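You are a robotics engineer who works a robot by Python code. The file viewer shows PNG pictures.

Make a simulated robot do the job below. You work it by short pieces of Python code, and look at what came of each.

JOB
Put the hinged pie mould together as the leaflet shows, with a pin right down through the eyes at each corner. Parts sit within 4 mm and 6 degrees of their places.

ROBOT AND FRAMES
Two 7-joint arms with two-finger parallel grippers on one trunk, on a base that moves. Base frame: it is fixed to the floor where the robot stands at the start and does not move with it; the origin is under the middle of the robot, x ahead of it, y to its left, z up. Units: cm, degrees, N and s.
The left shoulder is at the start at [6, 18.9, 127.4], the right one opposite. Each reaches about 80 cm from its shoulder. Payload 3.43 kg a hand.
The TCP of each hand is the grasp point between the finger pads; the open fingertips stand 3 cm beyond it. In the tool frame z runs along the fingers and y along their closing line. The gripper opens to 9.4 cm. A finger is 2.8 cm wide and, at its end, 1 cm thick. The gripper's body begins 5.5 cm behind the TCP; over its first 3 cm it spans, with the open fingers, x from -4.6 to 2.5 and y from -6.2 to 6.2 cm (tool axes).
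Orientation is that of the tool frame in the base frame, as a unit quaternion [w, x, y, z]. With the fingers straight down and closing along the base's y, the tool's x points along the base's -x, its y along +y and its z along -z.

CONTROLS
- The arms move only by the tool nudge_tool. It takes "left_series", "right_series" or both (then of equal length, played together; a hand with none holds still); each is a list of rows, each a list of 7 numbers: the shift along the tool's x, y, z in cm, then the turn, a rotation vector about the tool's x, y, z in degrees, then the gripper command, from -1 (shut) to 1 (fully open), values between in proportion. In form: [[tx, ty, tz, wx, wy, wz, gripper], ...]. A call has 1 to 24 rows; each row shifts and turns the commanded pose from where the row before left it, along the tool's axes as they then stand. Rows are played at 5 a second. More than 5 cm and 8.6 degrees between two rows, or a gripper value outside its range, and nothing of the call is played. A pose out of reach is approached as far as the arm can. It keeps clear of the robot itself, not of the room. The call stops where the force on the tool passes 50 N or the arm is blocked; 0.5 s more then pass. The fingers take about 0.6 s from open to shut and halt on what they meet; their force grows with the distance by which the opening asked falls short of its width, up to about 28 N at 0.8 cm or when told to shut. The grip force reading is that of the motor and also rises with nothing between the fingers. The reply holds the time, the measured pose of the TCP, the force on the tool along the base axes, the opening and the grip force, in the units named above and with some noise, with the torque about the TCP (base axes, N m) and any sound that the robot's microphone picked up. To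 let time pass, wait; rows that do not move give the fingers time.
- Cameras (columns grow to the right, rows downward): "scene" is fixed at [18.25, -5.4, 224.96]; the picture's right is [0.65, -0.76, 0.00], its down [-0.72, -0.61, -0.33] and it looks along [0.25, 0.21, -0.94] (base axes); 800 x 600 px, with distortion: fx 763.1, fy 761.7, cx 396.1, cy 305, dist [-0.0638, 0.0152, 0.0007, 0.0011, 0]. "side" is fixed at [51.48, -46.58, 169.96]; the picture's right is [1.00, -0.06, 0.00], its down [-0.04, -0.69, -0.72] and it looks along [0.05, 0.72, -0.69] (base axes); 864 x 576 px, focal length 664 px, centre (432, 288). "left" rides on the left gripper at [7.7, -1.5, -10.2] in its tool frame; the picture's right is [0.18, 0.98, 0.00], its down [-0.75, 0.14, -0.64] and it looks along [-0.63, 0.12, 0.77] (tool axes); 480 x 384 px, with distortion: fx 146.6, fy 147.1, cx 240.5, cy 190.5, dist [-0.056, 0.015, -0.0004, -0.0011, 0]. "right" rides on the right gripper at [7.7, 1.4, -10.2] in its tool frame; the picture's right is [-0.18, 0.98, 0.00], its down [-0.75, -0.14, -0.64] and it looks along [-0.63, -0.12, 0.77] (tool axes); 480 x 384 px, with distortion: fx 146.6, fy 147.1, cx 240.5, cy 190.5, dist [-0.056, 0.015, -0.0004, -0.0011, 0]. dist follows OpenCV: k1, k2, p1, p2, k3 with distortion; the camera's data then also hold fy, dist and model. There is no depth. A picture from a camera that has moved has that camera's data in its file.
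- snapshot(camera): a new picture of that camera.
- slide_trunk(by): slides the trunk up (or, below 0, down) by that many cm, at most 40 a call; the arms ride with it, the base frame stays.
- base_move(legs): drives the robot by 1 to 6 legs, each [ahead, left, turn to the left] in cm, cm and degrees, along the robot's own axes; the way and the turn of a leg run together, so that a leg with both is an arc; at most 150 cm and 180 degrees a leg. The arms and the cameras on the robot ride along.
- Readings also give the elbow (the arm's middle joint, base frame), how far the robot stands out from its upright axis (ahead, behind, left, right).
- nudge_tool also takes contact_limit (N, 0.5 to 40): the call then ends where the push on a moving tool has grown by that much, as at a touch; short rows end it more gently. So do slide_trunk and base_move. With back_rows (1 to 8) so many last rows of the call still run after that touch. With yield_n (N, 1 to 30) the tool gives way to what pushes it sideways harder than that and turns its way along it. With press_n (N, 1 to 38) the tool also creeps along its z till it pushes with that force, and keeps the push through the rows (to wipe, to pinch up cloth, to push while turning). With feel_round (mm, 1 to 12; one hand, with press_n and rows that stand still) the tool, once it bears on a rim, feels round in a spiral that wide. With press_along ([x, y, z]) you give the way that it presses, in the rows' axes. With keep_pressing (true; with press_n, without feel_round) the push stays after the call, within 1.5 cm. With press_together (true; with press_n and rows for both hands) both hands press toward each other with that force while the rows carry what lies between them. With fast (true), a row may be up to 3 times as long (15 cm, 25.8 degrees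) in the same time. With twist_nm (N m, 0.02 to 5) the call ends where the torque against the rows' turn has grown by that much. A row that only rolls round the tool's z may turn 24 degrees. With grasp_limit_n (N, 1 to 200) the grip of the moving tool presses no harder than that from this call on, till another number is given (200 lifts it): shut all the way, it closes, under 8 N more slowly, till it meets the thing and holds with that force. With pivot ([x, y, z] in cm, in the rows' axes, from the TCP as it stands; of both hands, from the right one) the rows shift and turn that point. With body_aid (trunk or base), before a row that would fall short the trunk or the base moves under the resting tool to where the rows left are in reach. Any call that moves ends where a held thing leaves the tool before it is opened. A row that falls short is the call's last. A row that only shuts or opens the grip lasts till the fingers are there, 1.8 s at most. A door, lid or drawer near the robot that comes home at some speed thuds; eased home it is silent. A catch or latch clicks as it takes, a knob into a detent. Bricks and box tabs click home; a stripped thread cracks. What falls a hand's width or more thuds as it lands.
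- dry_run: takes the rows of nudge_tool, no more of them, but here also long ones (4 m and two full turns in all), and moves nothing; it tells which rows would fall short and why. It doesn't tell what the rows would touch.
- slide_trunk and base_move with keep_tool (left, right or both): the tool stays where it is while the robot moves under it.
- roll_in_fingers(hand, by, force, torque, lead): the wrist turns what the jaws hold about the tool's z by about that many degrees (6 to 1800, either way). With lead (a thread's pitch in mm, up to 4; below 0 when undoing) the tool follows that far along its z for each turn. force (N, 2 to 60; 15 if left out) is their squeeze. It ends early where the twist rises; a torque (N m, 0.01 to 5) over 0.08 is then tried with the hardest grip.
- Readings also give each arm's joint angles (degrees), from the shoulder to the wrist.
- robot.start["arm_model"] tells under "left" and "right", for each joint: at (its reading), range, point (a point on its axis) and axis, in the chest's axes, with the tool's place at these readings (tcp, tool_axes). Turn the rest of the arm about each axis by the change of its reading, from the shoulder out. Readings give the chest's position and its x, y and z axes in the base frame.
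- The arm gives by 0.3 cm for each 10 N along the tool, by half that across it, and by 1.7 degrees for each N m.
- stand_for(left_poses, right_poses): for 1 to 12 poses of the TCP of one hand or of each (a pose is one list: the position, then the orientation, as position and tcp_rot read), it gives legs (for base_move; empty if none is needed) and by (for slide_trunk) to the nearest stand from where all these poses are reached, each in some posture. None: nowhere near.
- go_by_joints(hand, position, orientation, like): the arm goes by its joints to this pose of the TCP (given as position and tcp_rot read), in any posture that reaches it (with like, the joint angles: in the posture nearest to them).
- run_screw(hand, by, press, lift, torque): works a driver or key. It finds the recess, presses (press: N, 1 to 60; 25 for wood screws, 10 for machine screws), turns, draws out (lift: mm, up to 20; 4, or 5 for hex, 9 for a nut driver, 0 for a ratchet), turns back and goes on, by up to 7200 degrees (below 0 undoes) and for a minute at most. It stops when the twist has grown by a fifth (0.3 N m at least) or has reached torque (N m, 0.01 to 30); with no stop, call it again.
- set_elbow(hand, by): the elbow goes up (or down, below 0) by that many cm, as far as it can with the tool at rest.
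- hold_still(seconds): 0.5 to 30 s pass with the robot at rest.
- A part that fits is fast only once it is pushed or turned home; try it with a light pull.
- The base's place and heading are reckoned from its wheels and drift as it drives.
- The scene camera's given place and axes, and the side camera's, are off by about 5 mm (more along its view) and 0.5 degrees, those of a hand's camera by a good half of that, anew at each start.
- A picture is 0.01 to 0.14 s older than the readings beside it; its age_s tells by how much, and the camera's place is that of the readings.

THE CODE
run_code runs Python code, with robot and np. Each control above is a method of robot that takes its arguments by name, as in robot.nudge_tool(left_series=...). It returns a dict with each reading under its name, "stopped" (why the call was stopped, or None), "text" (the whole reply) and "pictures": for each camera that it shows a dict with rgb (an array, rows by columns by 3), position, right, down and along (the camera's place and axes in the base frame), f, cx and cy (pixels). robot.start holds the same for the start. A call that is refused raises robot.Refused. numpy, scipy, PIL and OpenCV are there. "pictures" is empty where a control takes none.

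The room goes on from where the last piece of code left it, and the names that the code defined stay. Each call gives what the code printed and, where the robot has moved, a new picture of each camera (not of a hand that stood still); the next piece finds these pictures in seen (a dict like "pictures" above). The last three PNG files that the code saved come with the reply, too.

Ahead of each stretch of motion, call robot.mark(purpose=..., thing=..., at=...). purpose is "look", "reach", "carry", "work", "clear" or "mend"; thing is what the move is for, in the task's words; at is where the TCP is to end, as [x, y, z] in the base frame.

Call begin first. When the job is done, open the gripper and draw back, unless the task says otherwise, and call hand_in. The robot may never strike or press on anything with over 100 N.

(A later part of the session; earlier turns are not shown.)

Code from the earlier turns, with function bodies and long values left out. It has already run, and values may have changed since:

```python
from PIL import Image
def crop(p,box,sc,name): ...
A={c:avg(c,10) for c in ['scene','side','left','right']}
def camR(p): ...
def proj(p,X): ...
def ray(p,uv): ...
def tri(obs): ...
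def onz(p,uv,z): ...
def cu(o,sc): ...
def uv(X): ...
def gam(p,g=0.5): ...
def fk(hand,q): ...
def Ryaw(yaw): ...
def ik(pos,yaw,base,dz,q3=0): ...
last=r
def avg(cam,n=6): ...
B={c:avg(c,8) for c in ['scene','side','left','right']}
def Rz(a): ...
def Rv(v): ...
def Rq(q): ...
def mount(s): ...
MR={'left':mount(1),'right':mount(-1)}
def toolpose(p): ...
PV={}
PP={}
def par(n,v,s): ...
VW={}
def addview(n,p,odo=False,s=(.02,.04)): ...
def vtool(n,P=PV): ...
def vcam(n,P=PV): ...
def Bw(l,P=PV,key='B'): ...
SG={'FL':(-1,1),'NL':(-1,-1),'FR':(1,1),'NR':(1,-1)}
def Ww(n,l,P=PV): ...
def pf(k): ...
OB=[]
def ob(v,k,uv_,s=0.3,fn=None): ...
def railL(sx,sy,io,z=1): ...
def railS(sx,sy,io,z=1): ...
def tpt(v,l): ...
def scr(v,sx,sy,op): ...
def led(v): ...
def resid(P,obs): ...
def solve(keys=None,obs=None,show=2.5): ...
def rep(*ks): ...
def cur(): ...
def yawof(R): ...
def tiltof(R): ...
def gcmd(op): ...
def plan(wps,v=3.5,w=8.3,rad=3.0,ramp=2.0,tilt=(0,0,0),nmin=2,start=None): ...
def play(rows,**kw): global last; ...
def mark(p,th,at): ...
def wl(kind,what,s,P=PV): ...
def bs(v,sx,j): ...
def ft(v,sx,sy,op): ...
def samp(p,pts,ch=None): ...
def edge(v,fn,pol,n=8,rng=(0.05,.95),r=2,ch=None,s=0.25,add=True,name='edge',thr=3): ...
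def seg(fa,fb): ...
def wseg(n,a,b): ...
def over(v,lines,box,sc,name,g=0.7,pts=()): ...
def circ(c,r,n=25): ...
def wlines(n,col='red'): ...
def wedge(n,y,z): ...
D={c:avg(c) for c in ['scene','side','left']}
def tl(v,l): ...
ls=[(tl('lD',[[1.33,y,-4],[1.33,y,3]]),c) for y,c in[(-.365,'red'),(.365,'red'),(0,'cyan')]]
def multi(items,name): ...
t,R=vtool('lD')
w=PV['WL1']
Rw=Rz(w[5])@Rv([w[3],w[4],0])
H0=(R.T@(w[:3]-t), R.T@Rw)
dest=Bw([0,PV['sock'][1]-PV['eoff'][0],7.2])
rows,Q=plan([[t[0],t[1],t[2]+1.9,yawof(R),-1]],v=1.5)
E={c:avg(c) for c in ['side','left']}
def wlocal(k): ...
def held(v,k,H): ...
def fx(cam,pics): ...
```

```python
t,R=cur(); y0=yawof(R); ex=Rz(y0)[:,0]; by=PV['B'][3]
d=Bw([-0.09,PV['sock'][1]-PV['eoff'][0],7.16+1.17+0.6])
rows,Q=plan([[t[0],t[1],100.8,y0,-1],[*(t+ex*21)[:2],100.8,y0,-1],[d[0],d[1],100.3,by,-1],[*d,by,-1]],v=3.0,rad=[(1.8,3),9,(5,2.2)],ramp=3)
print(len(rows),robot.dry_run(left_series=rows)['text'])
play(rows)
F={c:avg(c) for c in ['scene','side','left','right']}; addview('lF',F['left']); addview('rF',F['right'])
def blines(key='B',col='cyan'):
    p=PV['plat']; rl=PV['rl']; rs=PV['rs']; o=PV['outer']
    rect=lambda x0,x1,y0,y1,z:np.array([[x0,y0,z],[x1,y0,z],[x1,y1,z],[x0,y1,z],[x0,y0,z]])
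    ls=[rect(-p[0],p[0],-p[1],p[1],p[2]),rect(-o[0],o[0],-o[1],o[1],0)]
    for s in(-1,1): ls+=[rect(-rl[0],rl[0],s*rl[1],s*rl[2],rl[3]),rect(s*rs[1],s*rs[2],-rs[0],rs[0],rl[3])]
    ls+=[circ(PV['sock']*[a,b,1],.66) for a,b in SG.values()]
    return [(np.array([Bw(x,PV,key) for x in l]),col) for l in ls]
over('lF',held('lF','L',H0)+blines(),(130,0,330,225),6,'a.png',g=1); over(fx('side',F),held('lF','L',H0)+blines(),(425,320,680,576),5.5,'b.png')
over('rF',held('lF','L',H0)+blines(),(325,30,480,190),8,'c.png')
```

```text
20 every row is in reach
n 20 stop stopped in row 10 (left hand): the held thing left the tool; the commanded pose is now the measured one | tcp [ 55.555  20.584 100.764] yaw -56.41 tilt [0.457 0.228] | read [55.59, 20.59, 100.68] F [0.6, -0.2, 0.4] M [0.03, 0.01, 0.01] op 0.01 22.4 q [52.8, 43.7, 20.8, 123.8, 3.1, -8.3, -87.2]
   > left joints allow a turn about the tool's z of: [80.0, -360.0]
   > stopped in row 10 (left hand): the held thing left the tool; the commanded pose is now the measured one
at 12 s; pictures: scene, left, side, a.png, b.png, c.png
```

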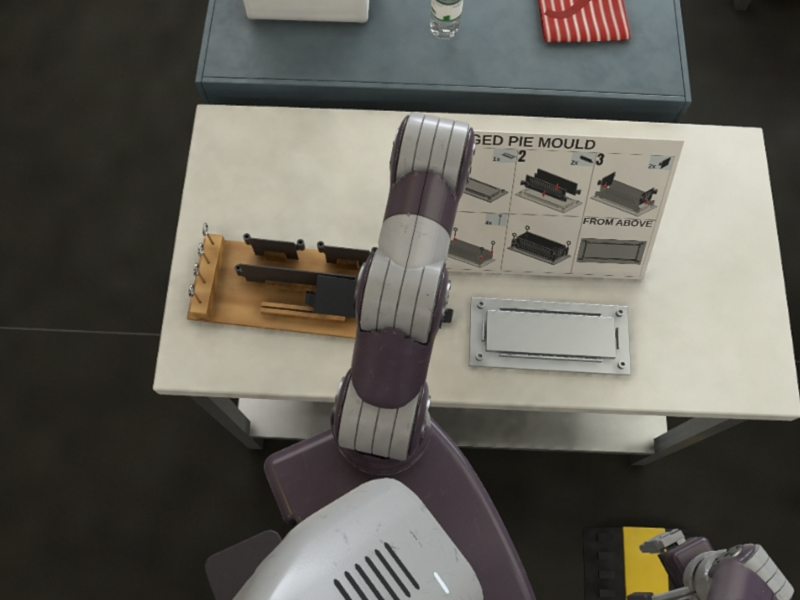

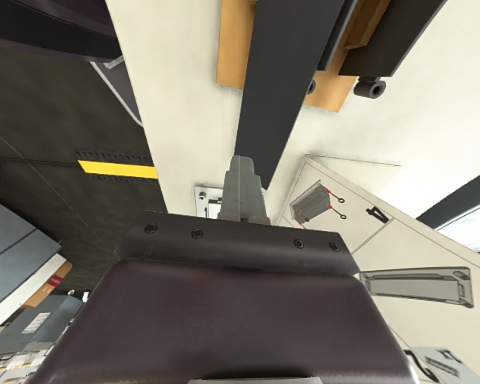

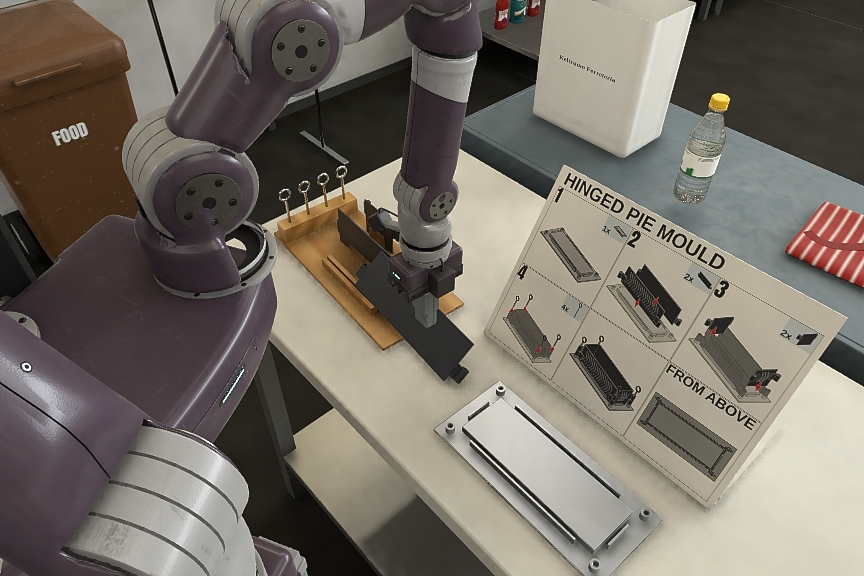

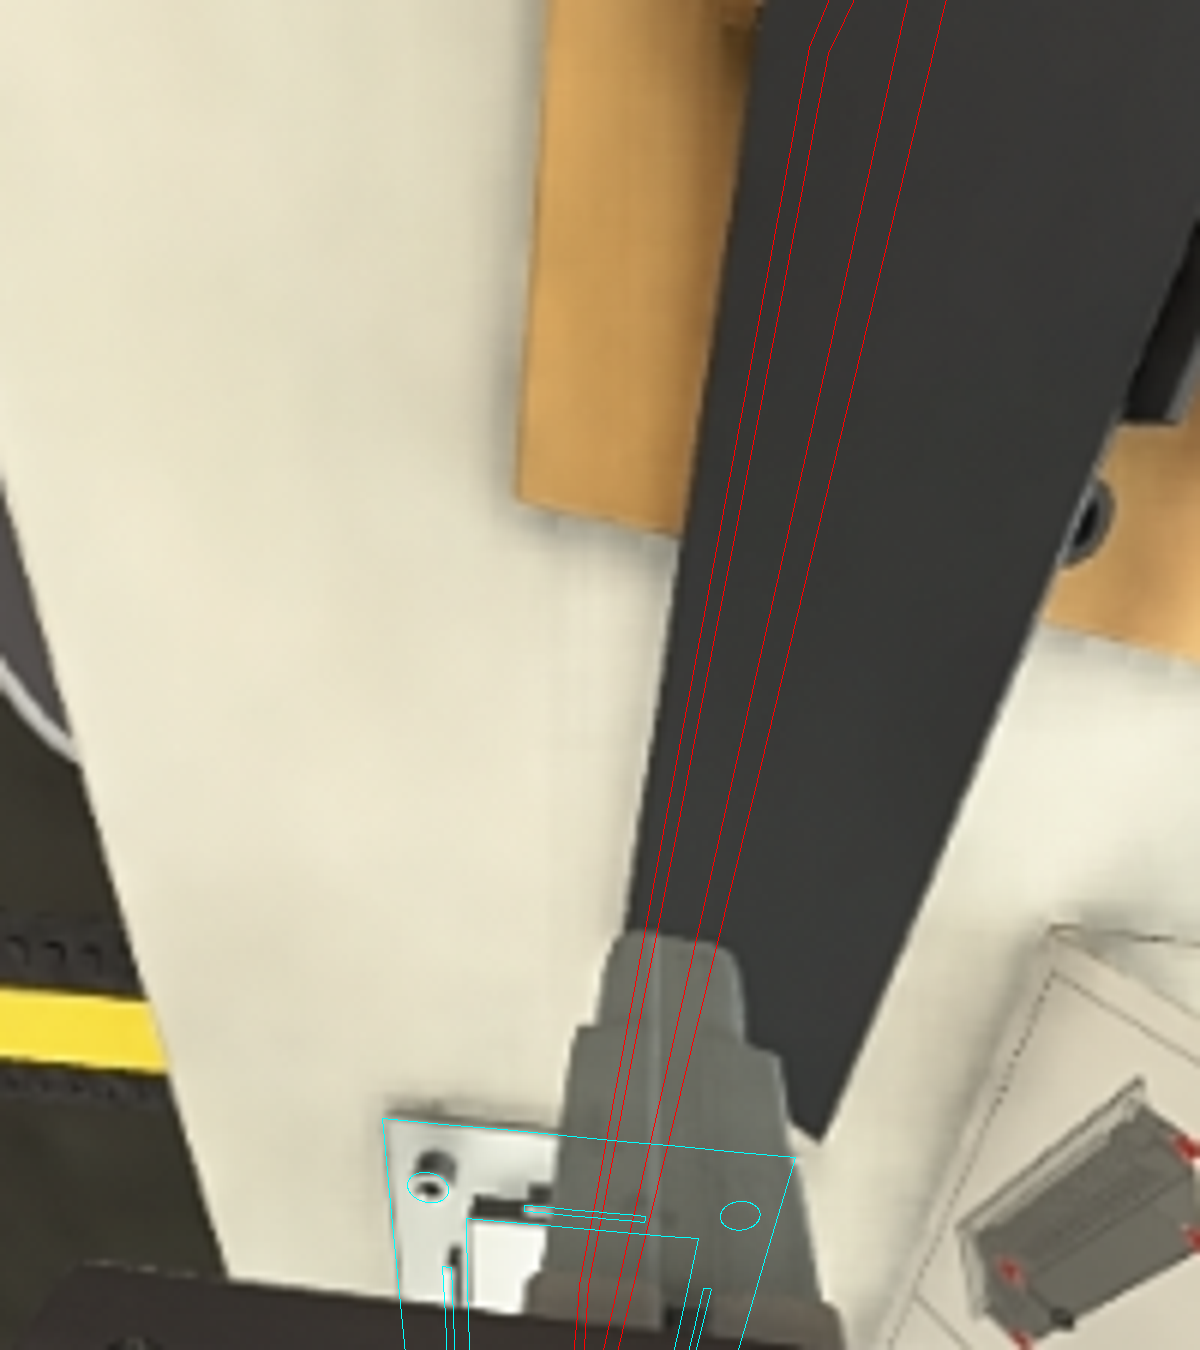

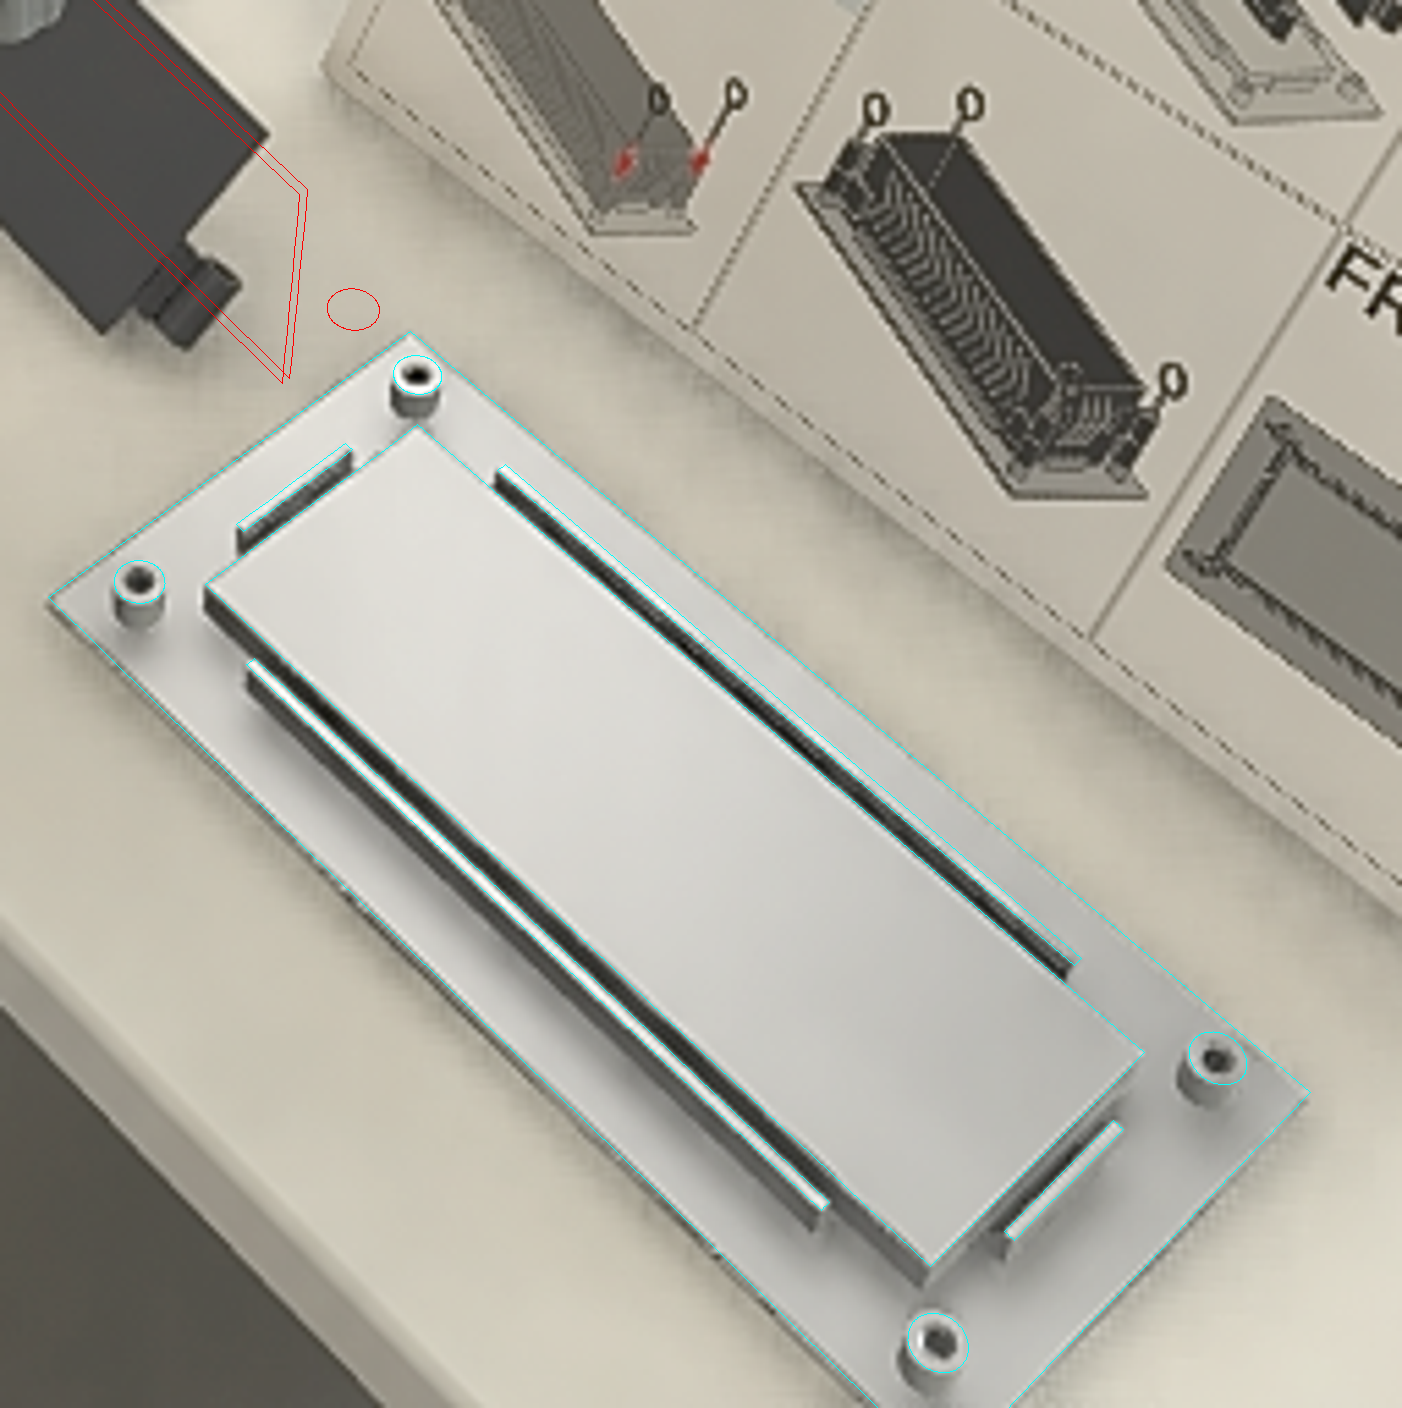

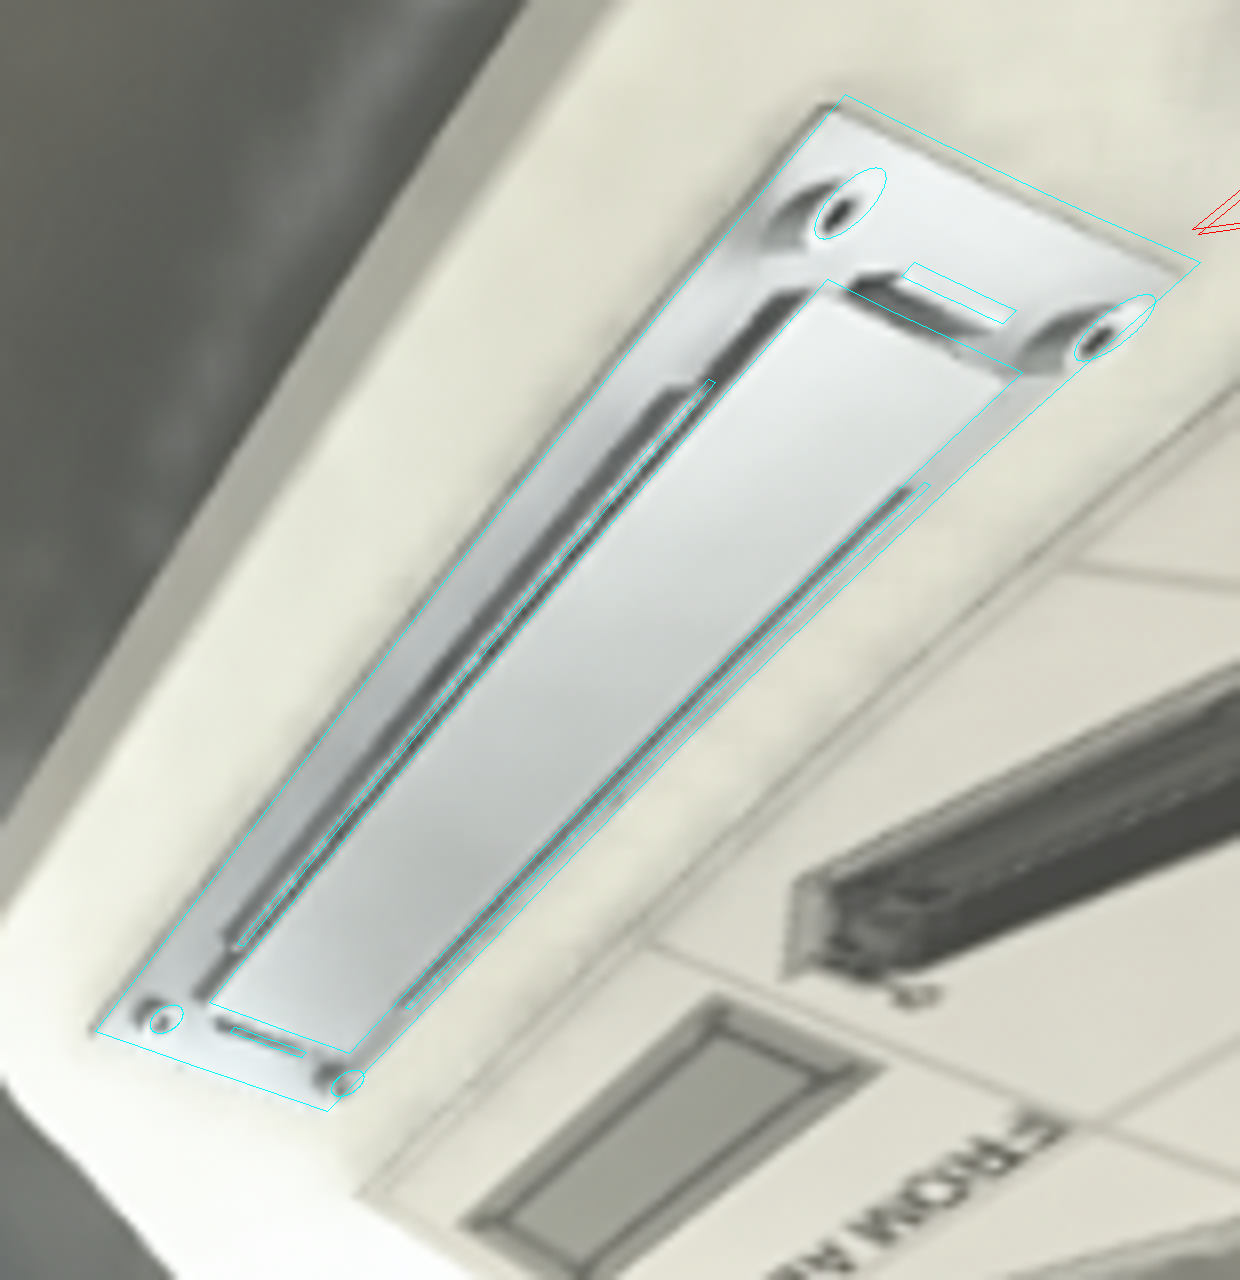

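```python
print(last['text'])
F2={c:avg(c) for c in ['scene','side','left','right']}
for n,p in [('rB',B['right']),('rF',F['right']),('rF2',F2['right']),('lF',F['left']),('lF2',F2['left'])]:
    t,R=toolpose(p); print(n,t,yawof(R),tiltof(R),p['age_s'])
addview('lF',F2['left']); addview('rF',F2['right'])
crop(gam(F2['side'],.55),(310,200,490,395),7.5,'a.png')
crop(gam(F2['scene'],.55),(280,240,470,345),8,'b.png')
crop(gam(F2['left'],.55),(190,0,450,215),6,'c.png')
```

```text
t: 12.4
left_position: [55.59, 20.59, 100.68]
left_tcp_rot: [-0.004, 0.473, 0.881, 0.003]
left_ft_force: [0.6, -0.2, 0.4]
left_wrist_torque: [0.03, 0.01, 0.01]
left_opening: 0.01
left_grip_force: 22.4
left_joint angles: [52.8, 43.7, 20.8, 123.8, 3.1, -8.3, -87.2]
left_elbow: [55.99, 20.74, 148.62]
right_position: [40.9, -33.33, 123.76]
right_tcp_rot: [-0.001, 0.218, 0.976, 0.0]
right_ft_force: [-0.3, 0.2, -0.9]
right_wrist_torque: [0.02, 0.02, 0.01]
right_opening: 9.41
right_grip_force: 0.0
right_joint angles: [-8.6, -0.3, 13.4, 130.3, -0.1, 36.7, 8.7]
right_elbow: [22.62, -28.17, 163.78]
left joints allow a turn about the tool's z of: [80.0, -360.0]
trunk travel left (down, up): [-90.6, 8.4]
robot x, y, heading: [18.38, -6.13, -25.1]
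stands out: [36.4, 26.4, 48.1, 26.3]
chest position: [18.86, -6.35, 133.47]
chest axes: [[0.9049, -0.4256, -0.0014], [0.4256, 0.9049, -0.0005], [0.0015, -0.0001, 1.0]]
stopped in row 10 (left hand): the held thing left the tool; the commanded pose is now the measured one
rB [ 40.907 -33.305 123.736] -25.128559195231787 [-0.017  0.23   0.   ] 0.033
rF [ 40.849 -33.389 123.779] -25.160468178754787 [-0.188  0.149  0.   ] 0.048
rF2 [ 40.849 -33.389 123.779] -25.160468178754787 [-0.188  0.149  0.   ] 0.048
lF [ 55.555  20.584 100.764] -56.40861644268302 [ 0.457  0.228 -0.   ] 0.032
lF2 [ 55.555  20.584 100.764] -56.40861644268302 [ 0.457  0.228 -0.   ] 0.032
at 12 s; pictures: a.png, b.png, c.png
```

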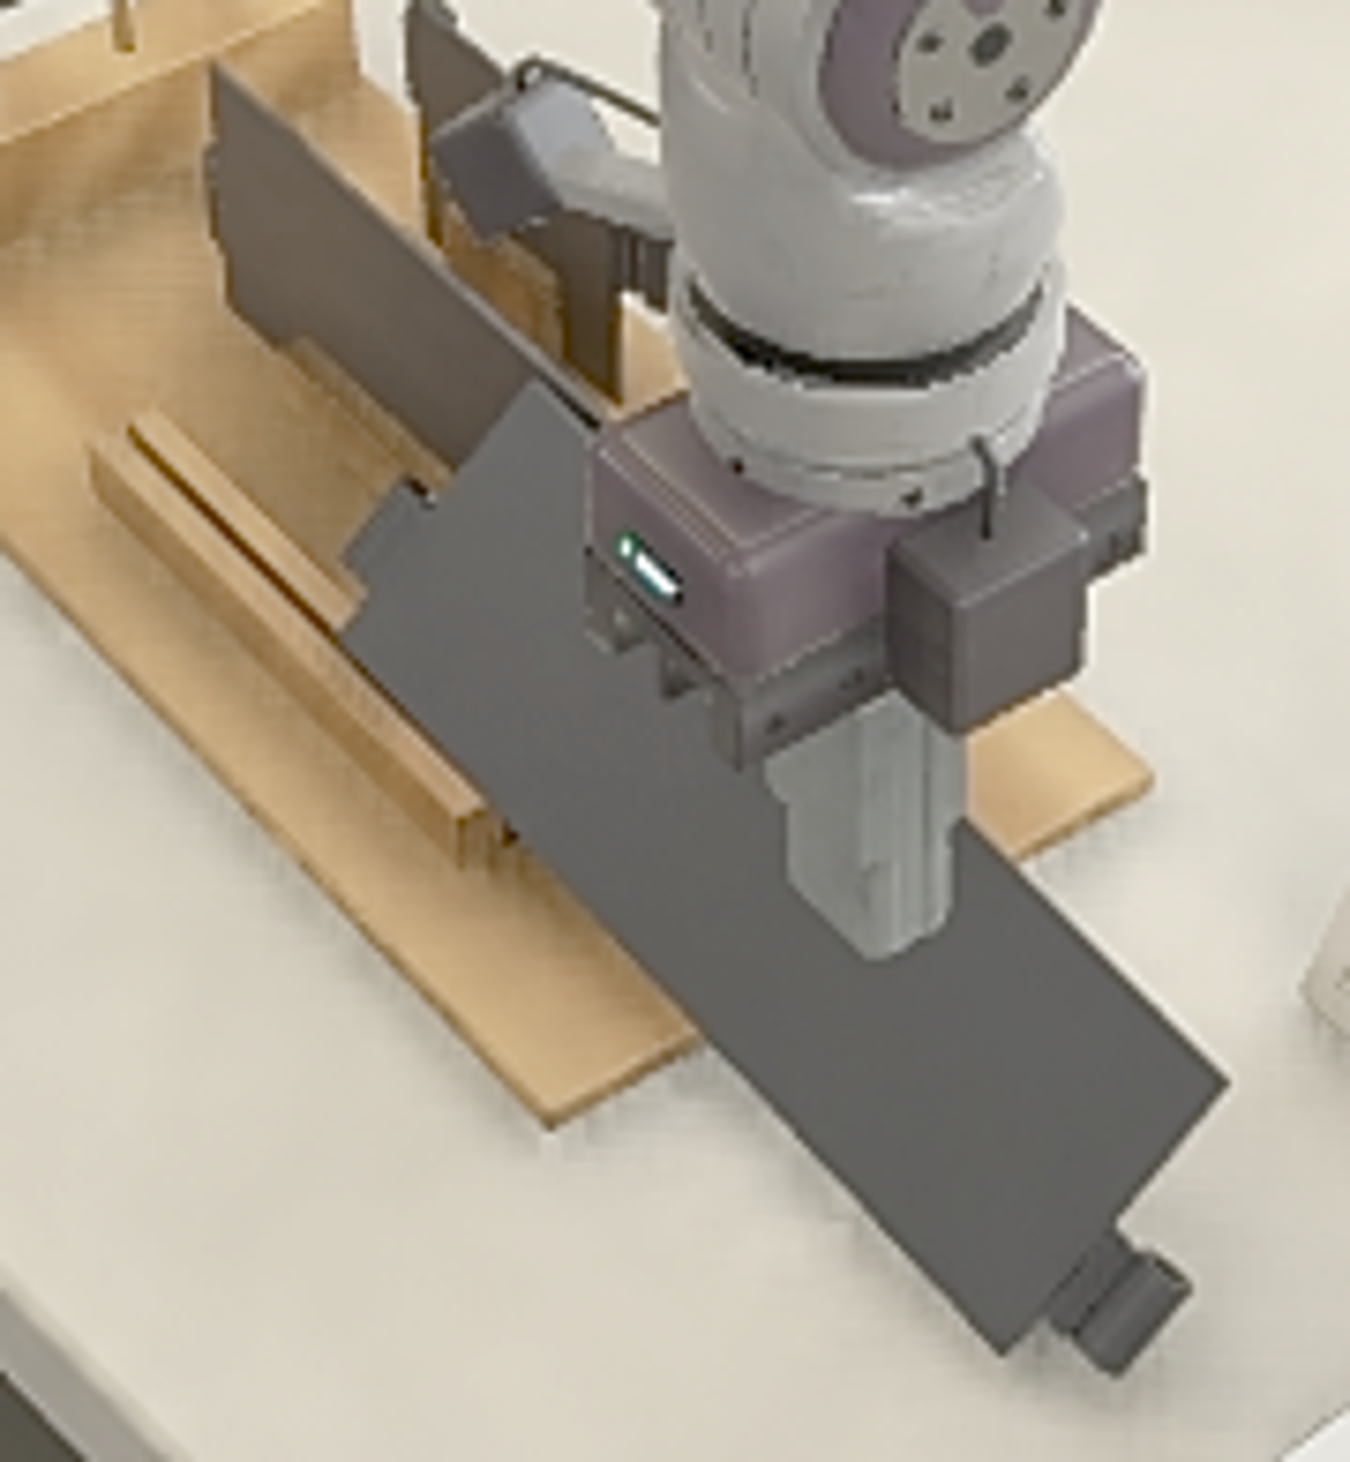

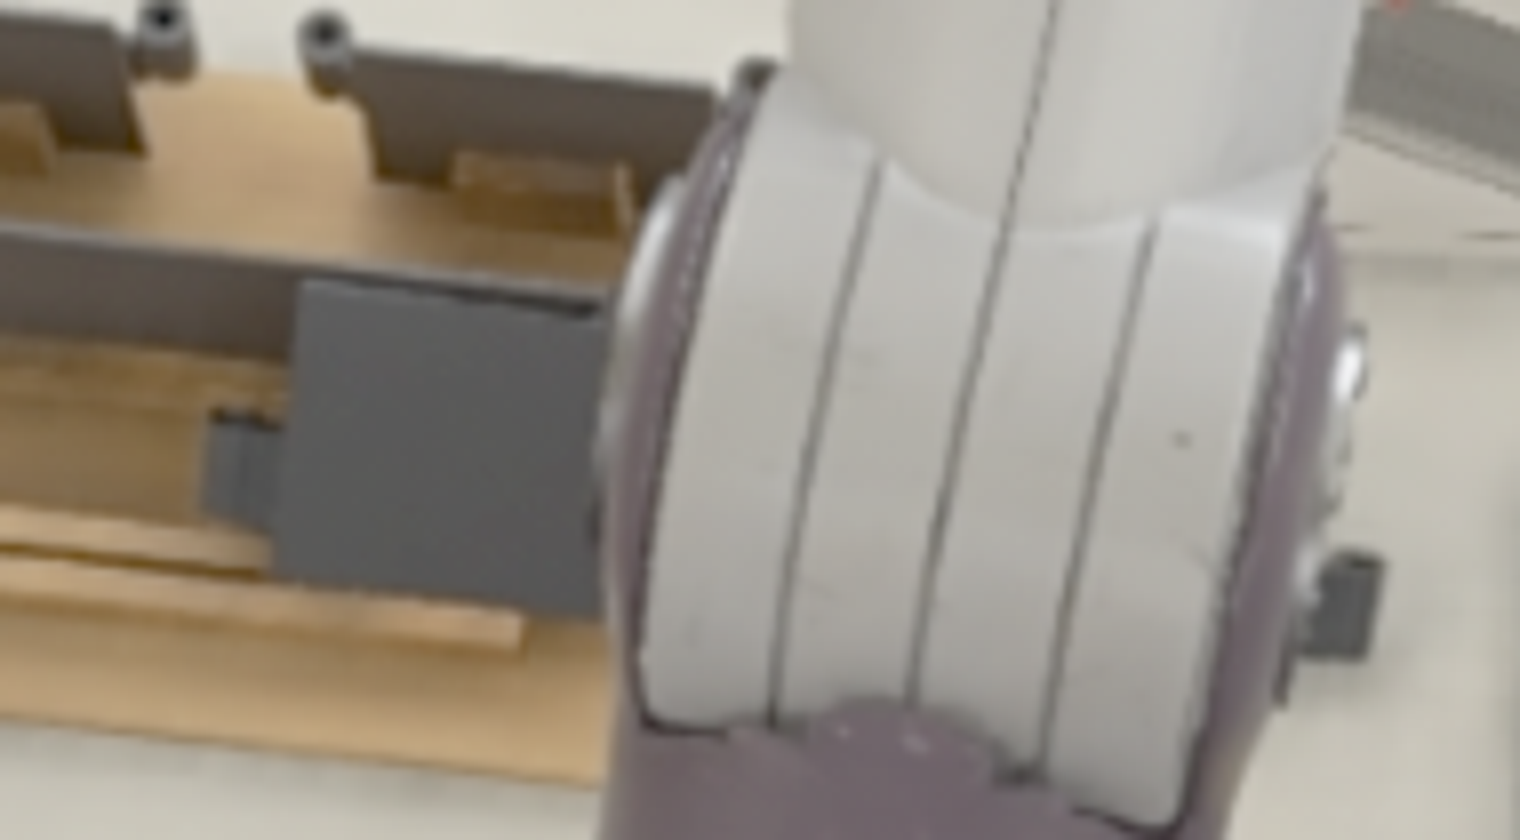

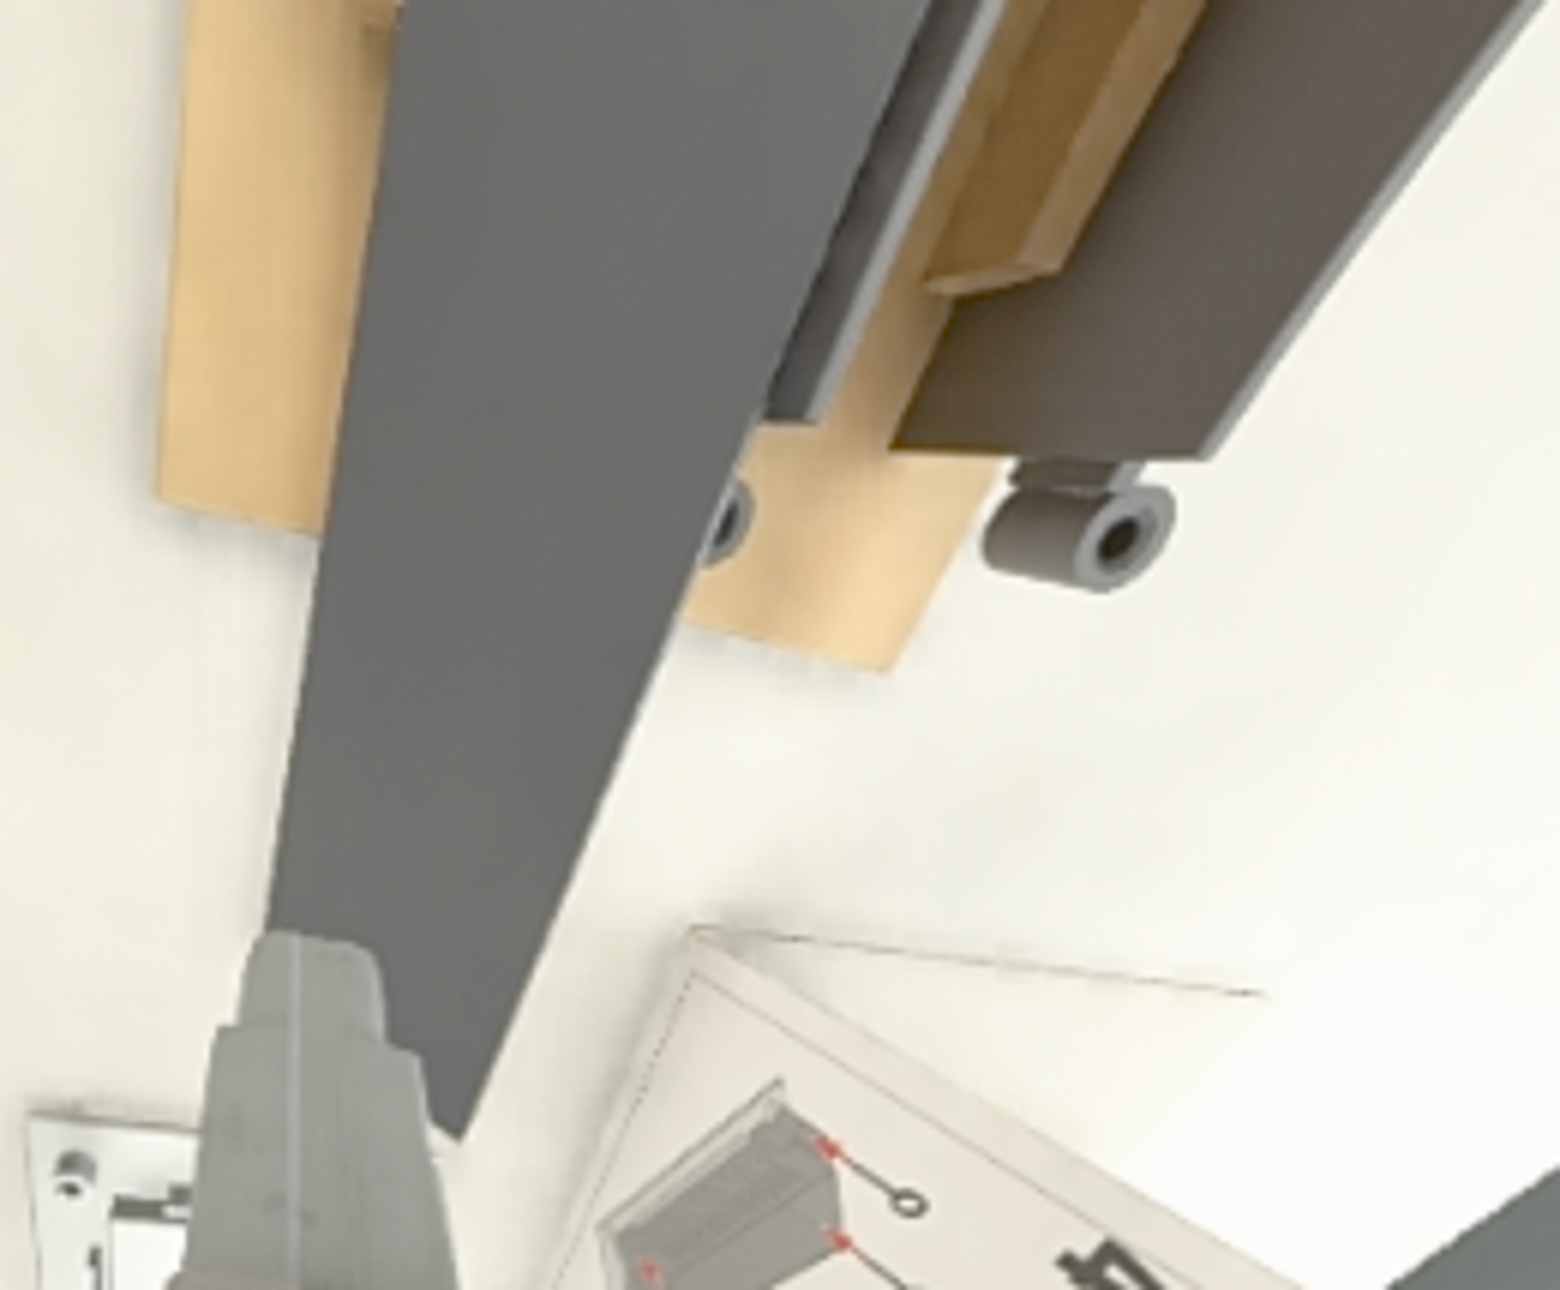

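```python
for k in PP:
    if k[:2]=='v_': PP[k][1][:]=[.04]*3+[.1]*3
def addview(n,p,odo=False,s=(.04,.1)):
    p['odo']=odo; p['R0']=camR(p); VW[n]=p
    if p['cam'] in MR: p['tp']=toolpose(p); par('v_'+n,[0]*6,[s[0]]*3+[s[1]]*3)
def ontool(v,uv_,ax,val):
    c=vcam(v); t,R=vtool(v); o=R.T@(c['position']-t); d=R.T@ray(c,uv_); return o+d*(val-o[ax])/d[ax]
f=cu((200,140),14); print('ridge end',ontool('lD',f(577,462),0,1.33),ontool('lD',f(540,435),0,1.33),'outer step',ontool('lD',f(283,424),0,1.33))
f=cu((140,140),13); print(ontool('lB',f(603,315),0,1.33),ontool('lB',f(566,285),0,1.33),ontool('lB',f(612,598),1,-4.45),ontool('lB',f(578,580),1,-4.75))
f=cu((148,155),13); print(ontool('rB',f(483,305),0,1.33),ontool('rB',f(440,285),0,1.33),ontool('rB',f(622,560),1,-4.45))
# fallen wall
addview('sideF',F2['side']); addview('sceneF',F2['scene'])
par('WLf',[52.5,23.5,90,-40,8,-56],[10,10,10,30,30,30])
def Ww(n,l,P=PV): w=P['W'+n]; return w[:3]+Rz(w[5])@Rv([w[3],w[4],0])@np.array(l,float)
def wc(n,sx,y,z): return lambda P:Ww(n,[sx*P['dim'+n[0]][0],y*P['wt'][0]/2,z*P['dimL'][1]],P)
f=cu((310,200),7.5); g=cu((280,240),8); h=cu((190,0),6)
for v,fn,q in [('sideF',wc('Lf',-1,-1,1),f(535,378)),('sideF',wc('Lf',-1,-1,0),f(336,634)),('sideF',wc('Lf',1,0,1),f(1230,1082)),('sideF',wc('Lf',1,0,0),f(1003,1356)),('sceneF',wc('Lf',-1,-1,1),g(302,280)),('sceneF',wc('Lf',-1,-1,0),g(271,578)),('lF',wc('Lf',1,0,1),h(460,1144))]: ob(v,'Lf',q,.5,fn)
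for k,q in {'eyeS2R':(1125,537),'S2botR':(888,449),'S2topR':(1210,460),'L2topR':(815,423),'rackNR':(156,499),'rackFR':(888,673),'sockNL':(71,1188),'baseNL':(27,1118)}.items(): ob('lF',k,h(*q),.4)
solve(['WLf'],[o for o in OB if o[1]=='Lf']); solve()
print(edge('lF',wedge('Lf',-1,0),1,rng=(.25,.7))); print(edge('lF',wedge('Lf',-1,1),-1,rng=(.42,.95)))
print(edge('sideF',wedge('Lf',-1,0),1,rng=(.4,.95)));print(edge('sideF',wedge('Lf',-1,1),-1,rng=(.7,.95),n=4))
solve(); rep('WLf','WL2','WS2','B','c_left')
Rk=Rz(PV['WL2'][5]); o=PV['WL2'][:3]
rk=lambda X:(np.asarray(X)-o)@Rk
for sx in(-1,0,1):
    for z in(0,1): X=wc('Lf',sx,0,z)(PV); print(sx,z,X,rk(X))
print('S2 eye',rk(pf('eyeS2R')(PV)),'rackFR',rk(PV['p_rackFR']),'leafBL',rk(PV['p_leafBL']),'leafTL',rk(PV['p_leafTL']),'tcp',rk(cur()[0]))
over('sideF',wlines('Lf')+wlines('L2','cyan'),(310,200,490,395),6,'a.png')
over('lF',wlines('Lf')+wlines('L2','cyan')+wlines('S2','cyan'),(190,0,450,215),5,'b.png')
```

```text
ridge end [ 1.33  -0.128  0.13 ] [ 1.33  -0.346  0.355] outer step [ 1.33  -1.811  0.054]
[ 1.33  -4.464  0.183] [ 1.33  -4.761  0.454] [-0.695 -4.45  -0.006] [-0.802 -4.75   0.254]
[ 1.33  -4.402  0.071] [ 1.33  -4.816  0.411] [-1.036 -4.45   0.182]
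rms 0.5865368954646804
rms 0.6965246577827282
   side rail [0.238 0.909]
   lC edge [-0.645  0.   ]
   lC edge [1.276 0.   ]
   lC edge [-1.345  0.   ]
[ 0.5   0.35  0.35  0.05  0.3   0.05 -0.1 ]
[ 1.    0.35 -0.2  -0.3  -0.4  -0.4  -0.5  -0.55]
[ 0.3   0.2   0.2  -0.    0.05 -0.1  -0.05 -0.05]
[ 0.1 -0.  -0.1 -0.2]
rms 0.6852281320036958
   side rail [0.229 0.907]
   lC edge [-0.635  0.   ]
   lC edge [1.259 0.   ]
   lC edge [-1.333  0.   ]
   lF edge [0.725 0.   ]
WLf [ 51.147  26.075  89.918 -45.19    7.552 -52.037] +- [0.045 0.052 0.103 0.555 0.335 0.258]
WL2 [ 47.97   40.744  88.895  -0.779  -0.004 -56.275] +- [0.047 0.047 0.099 0.242 0.048 0.105]
WS2 [ 56.44   37.963  88.893  -0.066  -0.002 -56.458] +- [0.05  0.048 0.099 0.294 0.049 0.215]
B [ 70.112  -0.085  88.607 -53.092] +- [0.068 0.059 0.099 0.091]
c_left [ 0.06  -0.215  0.323 -0.081  0.172  0.114] +- [0.018 0.055 0.075 0.106 0.11  0.063]
-1 0 [44.348 35.742 91.325] [ 2.15 -5.79  2.43]
-1 1 [49.122 38.331 96.603] [ 2.646 -0.381  7.708]
0 0 [51.147 26.075 89.918] [13.964 -5.502  1.023]
0 1 [55.921 28.665 95.196] [14.461 -0.094  6.301]
1 0 [57.945 16.409 88.511] [25.779 -5.215 -0.384]
1 1 [62.719 18.998 93.789] [26.276  0.194  4.894]
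S2 eye [12.111  6.363  6.062] rackFR [14.935  7.746 -0.085] leafBL [21.906  6.261 -0.557] leafTL [20.881 21.038 25.557] tcp [20.979 -4.884 11.869]
at 12 s; pictures: a.png, b.png
```

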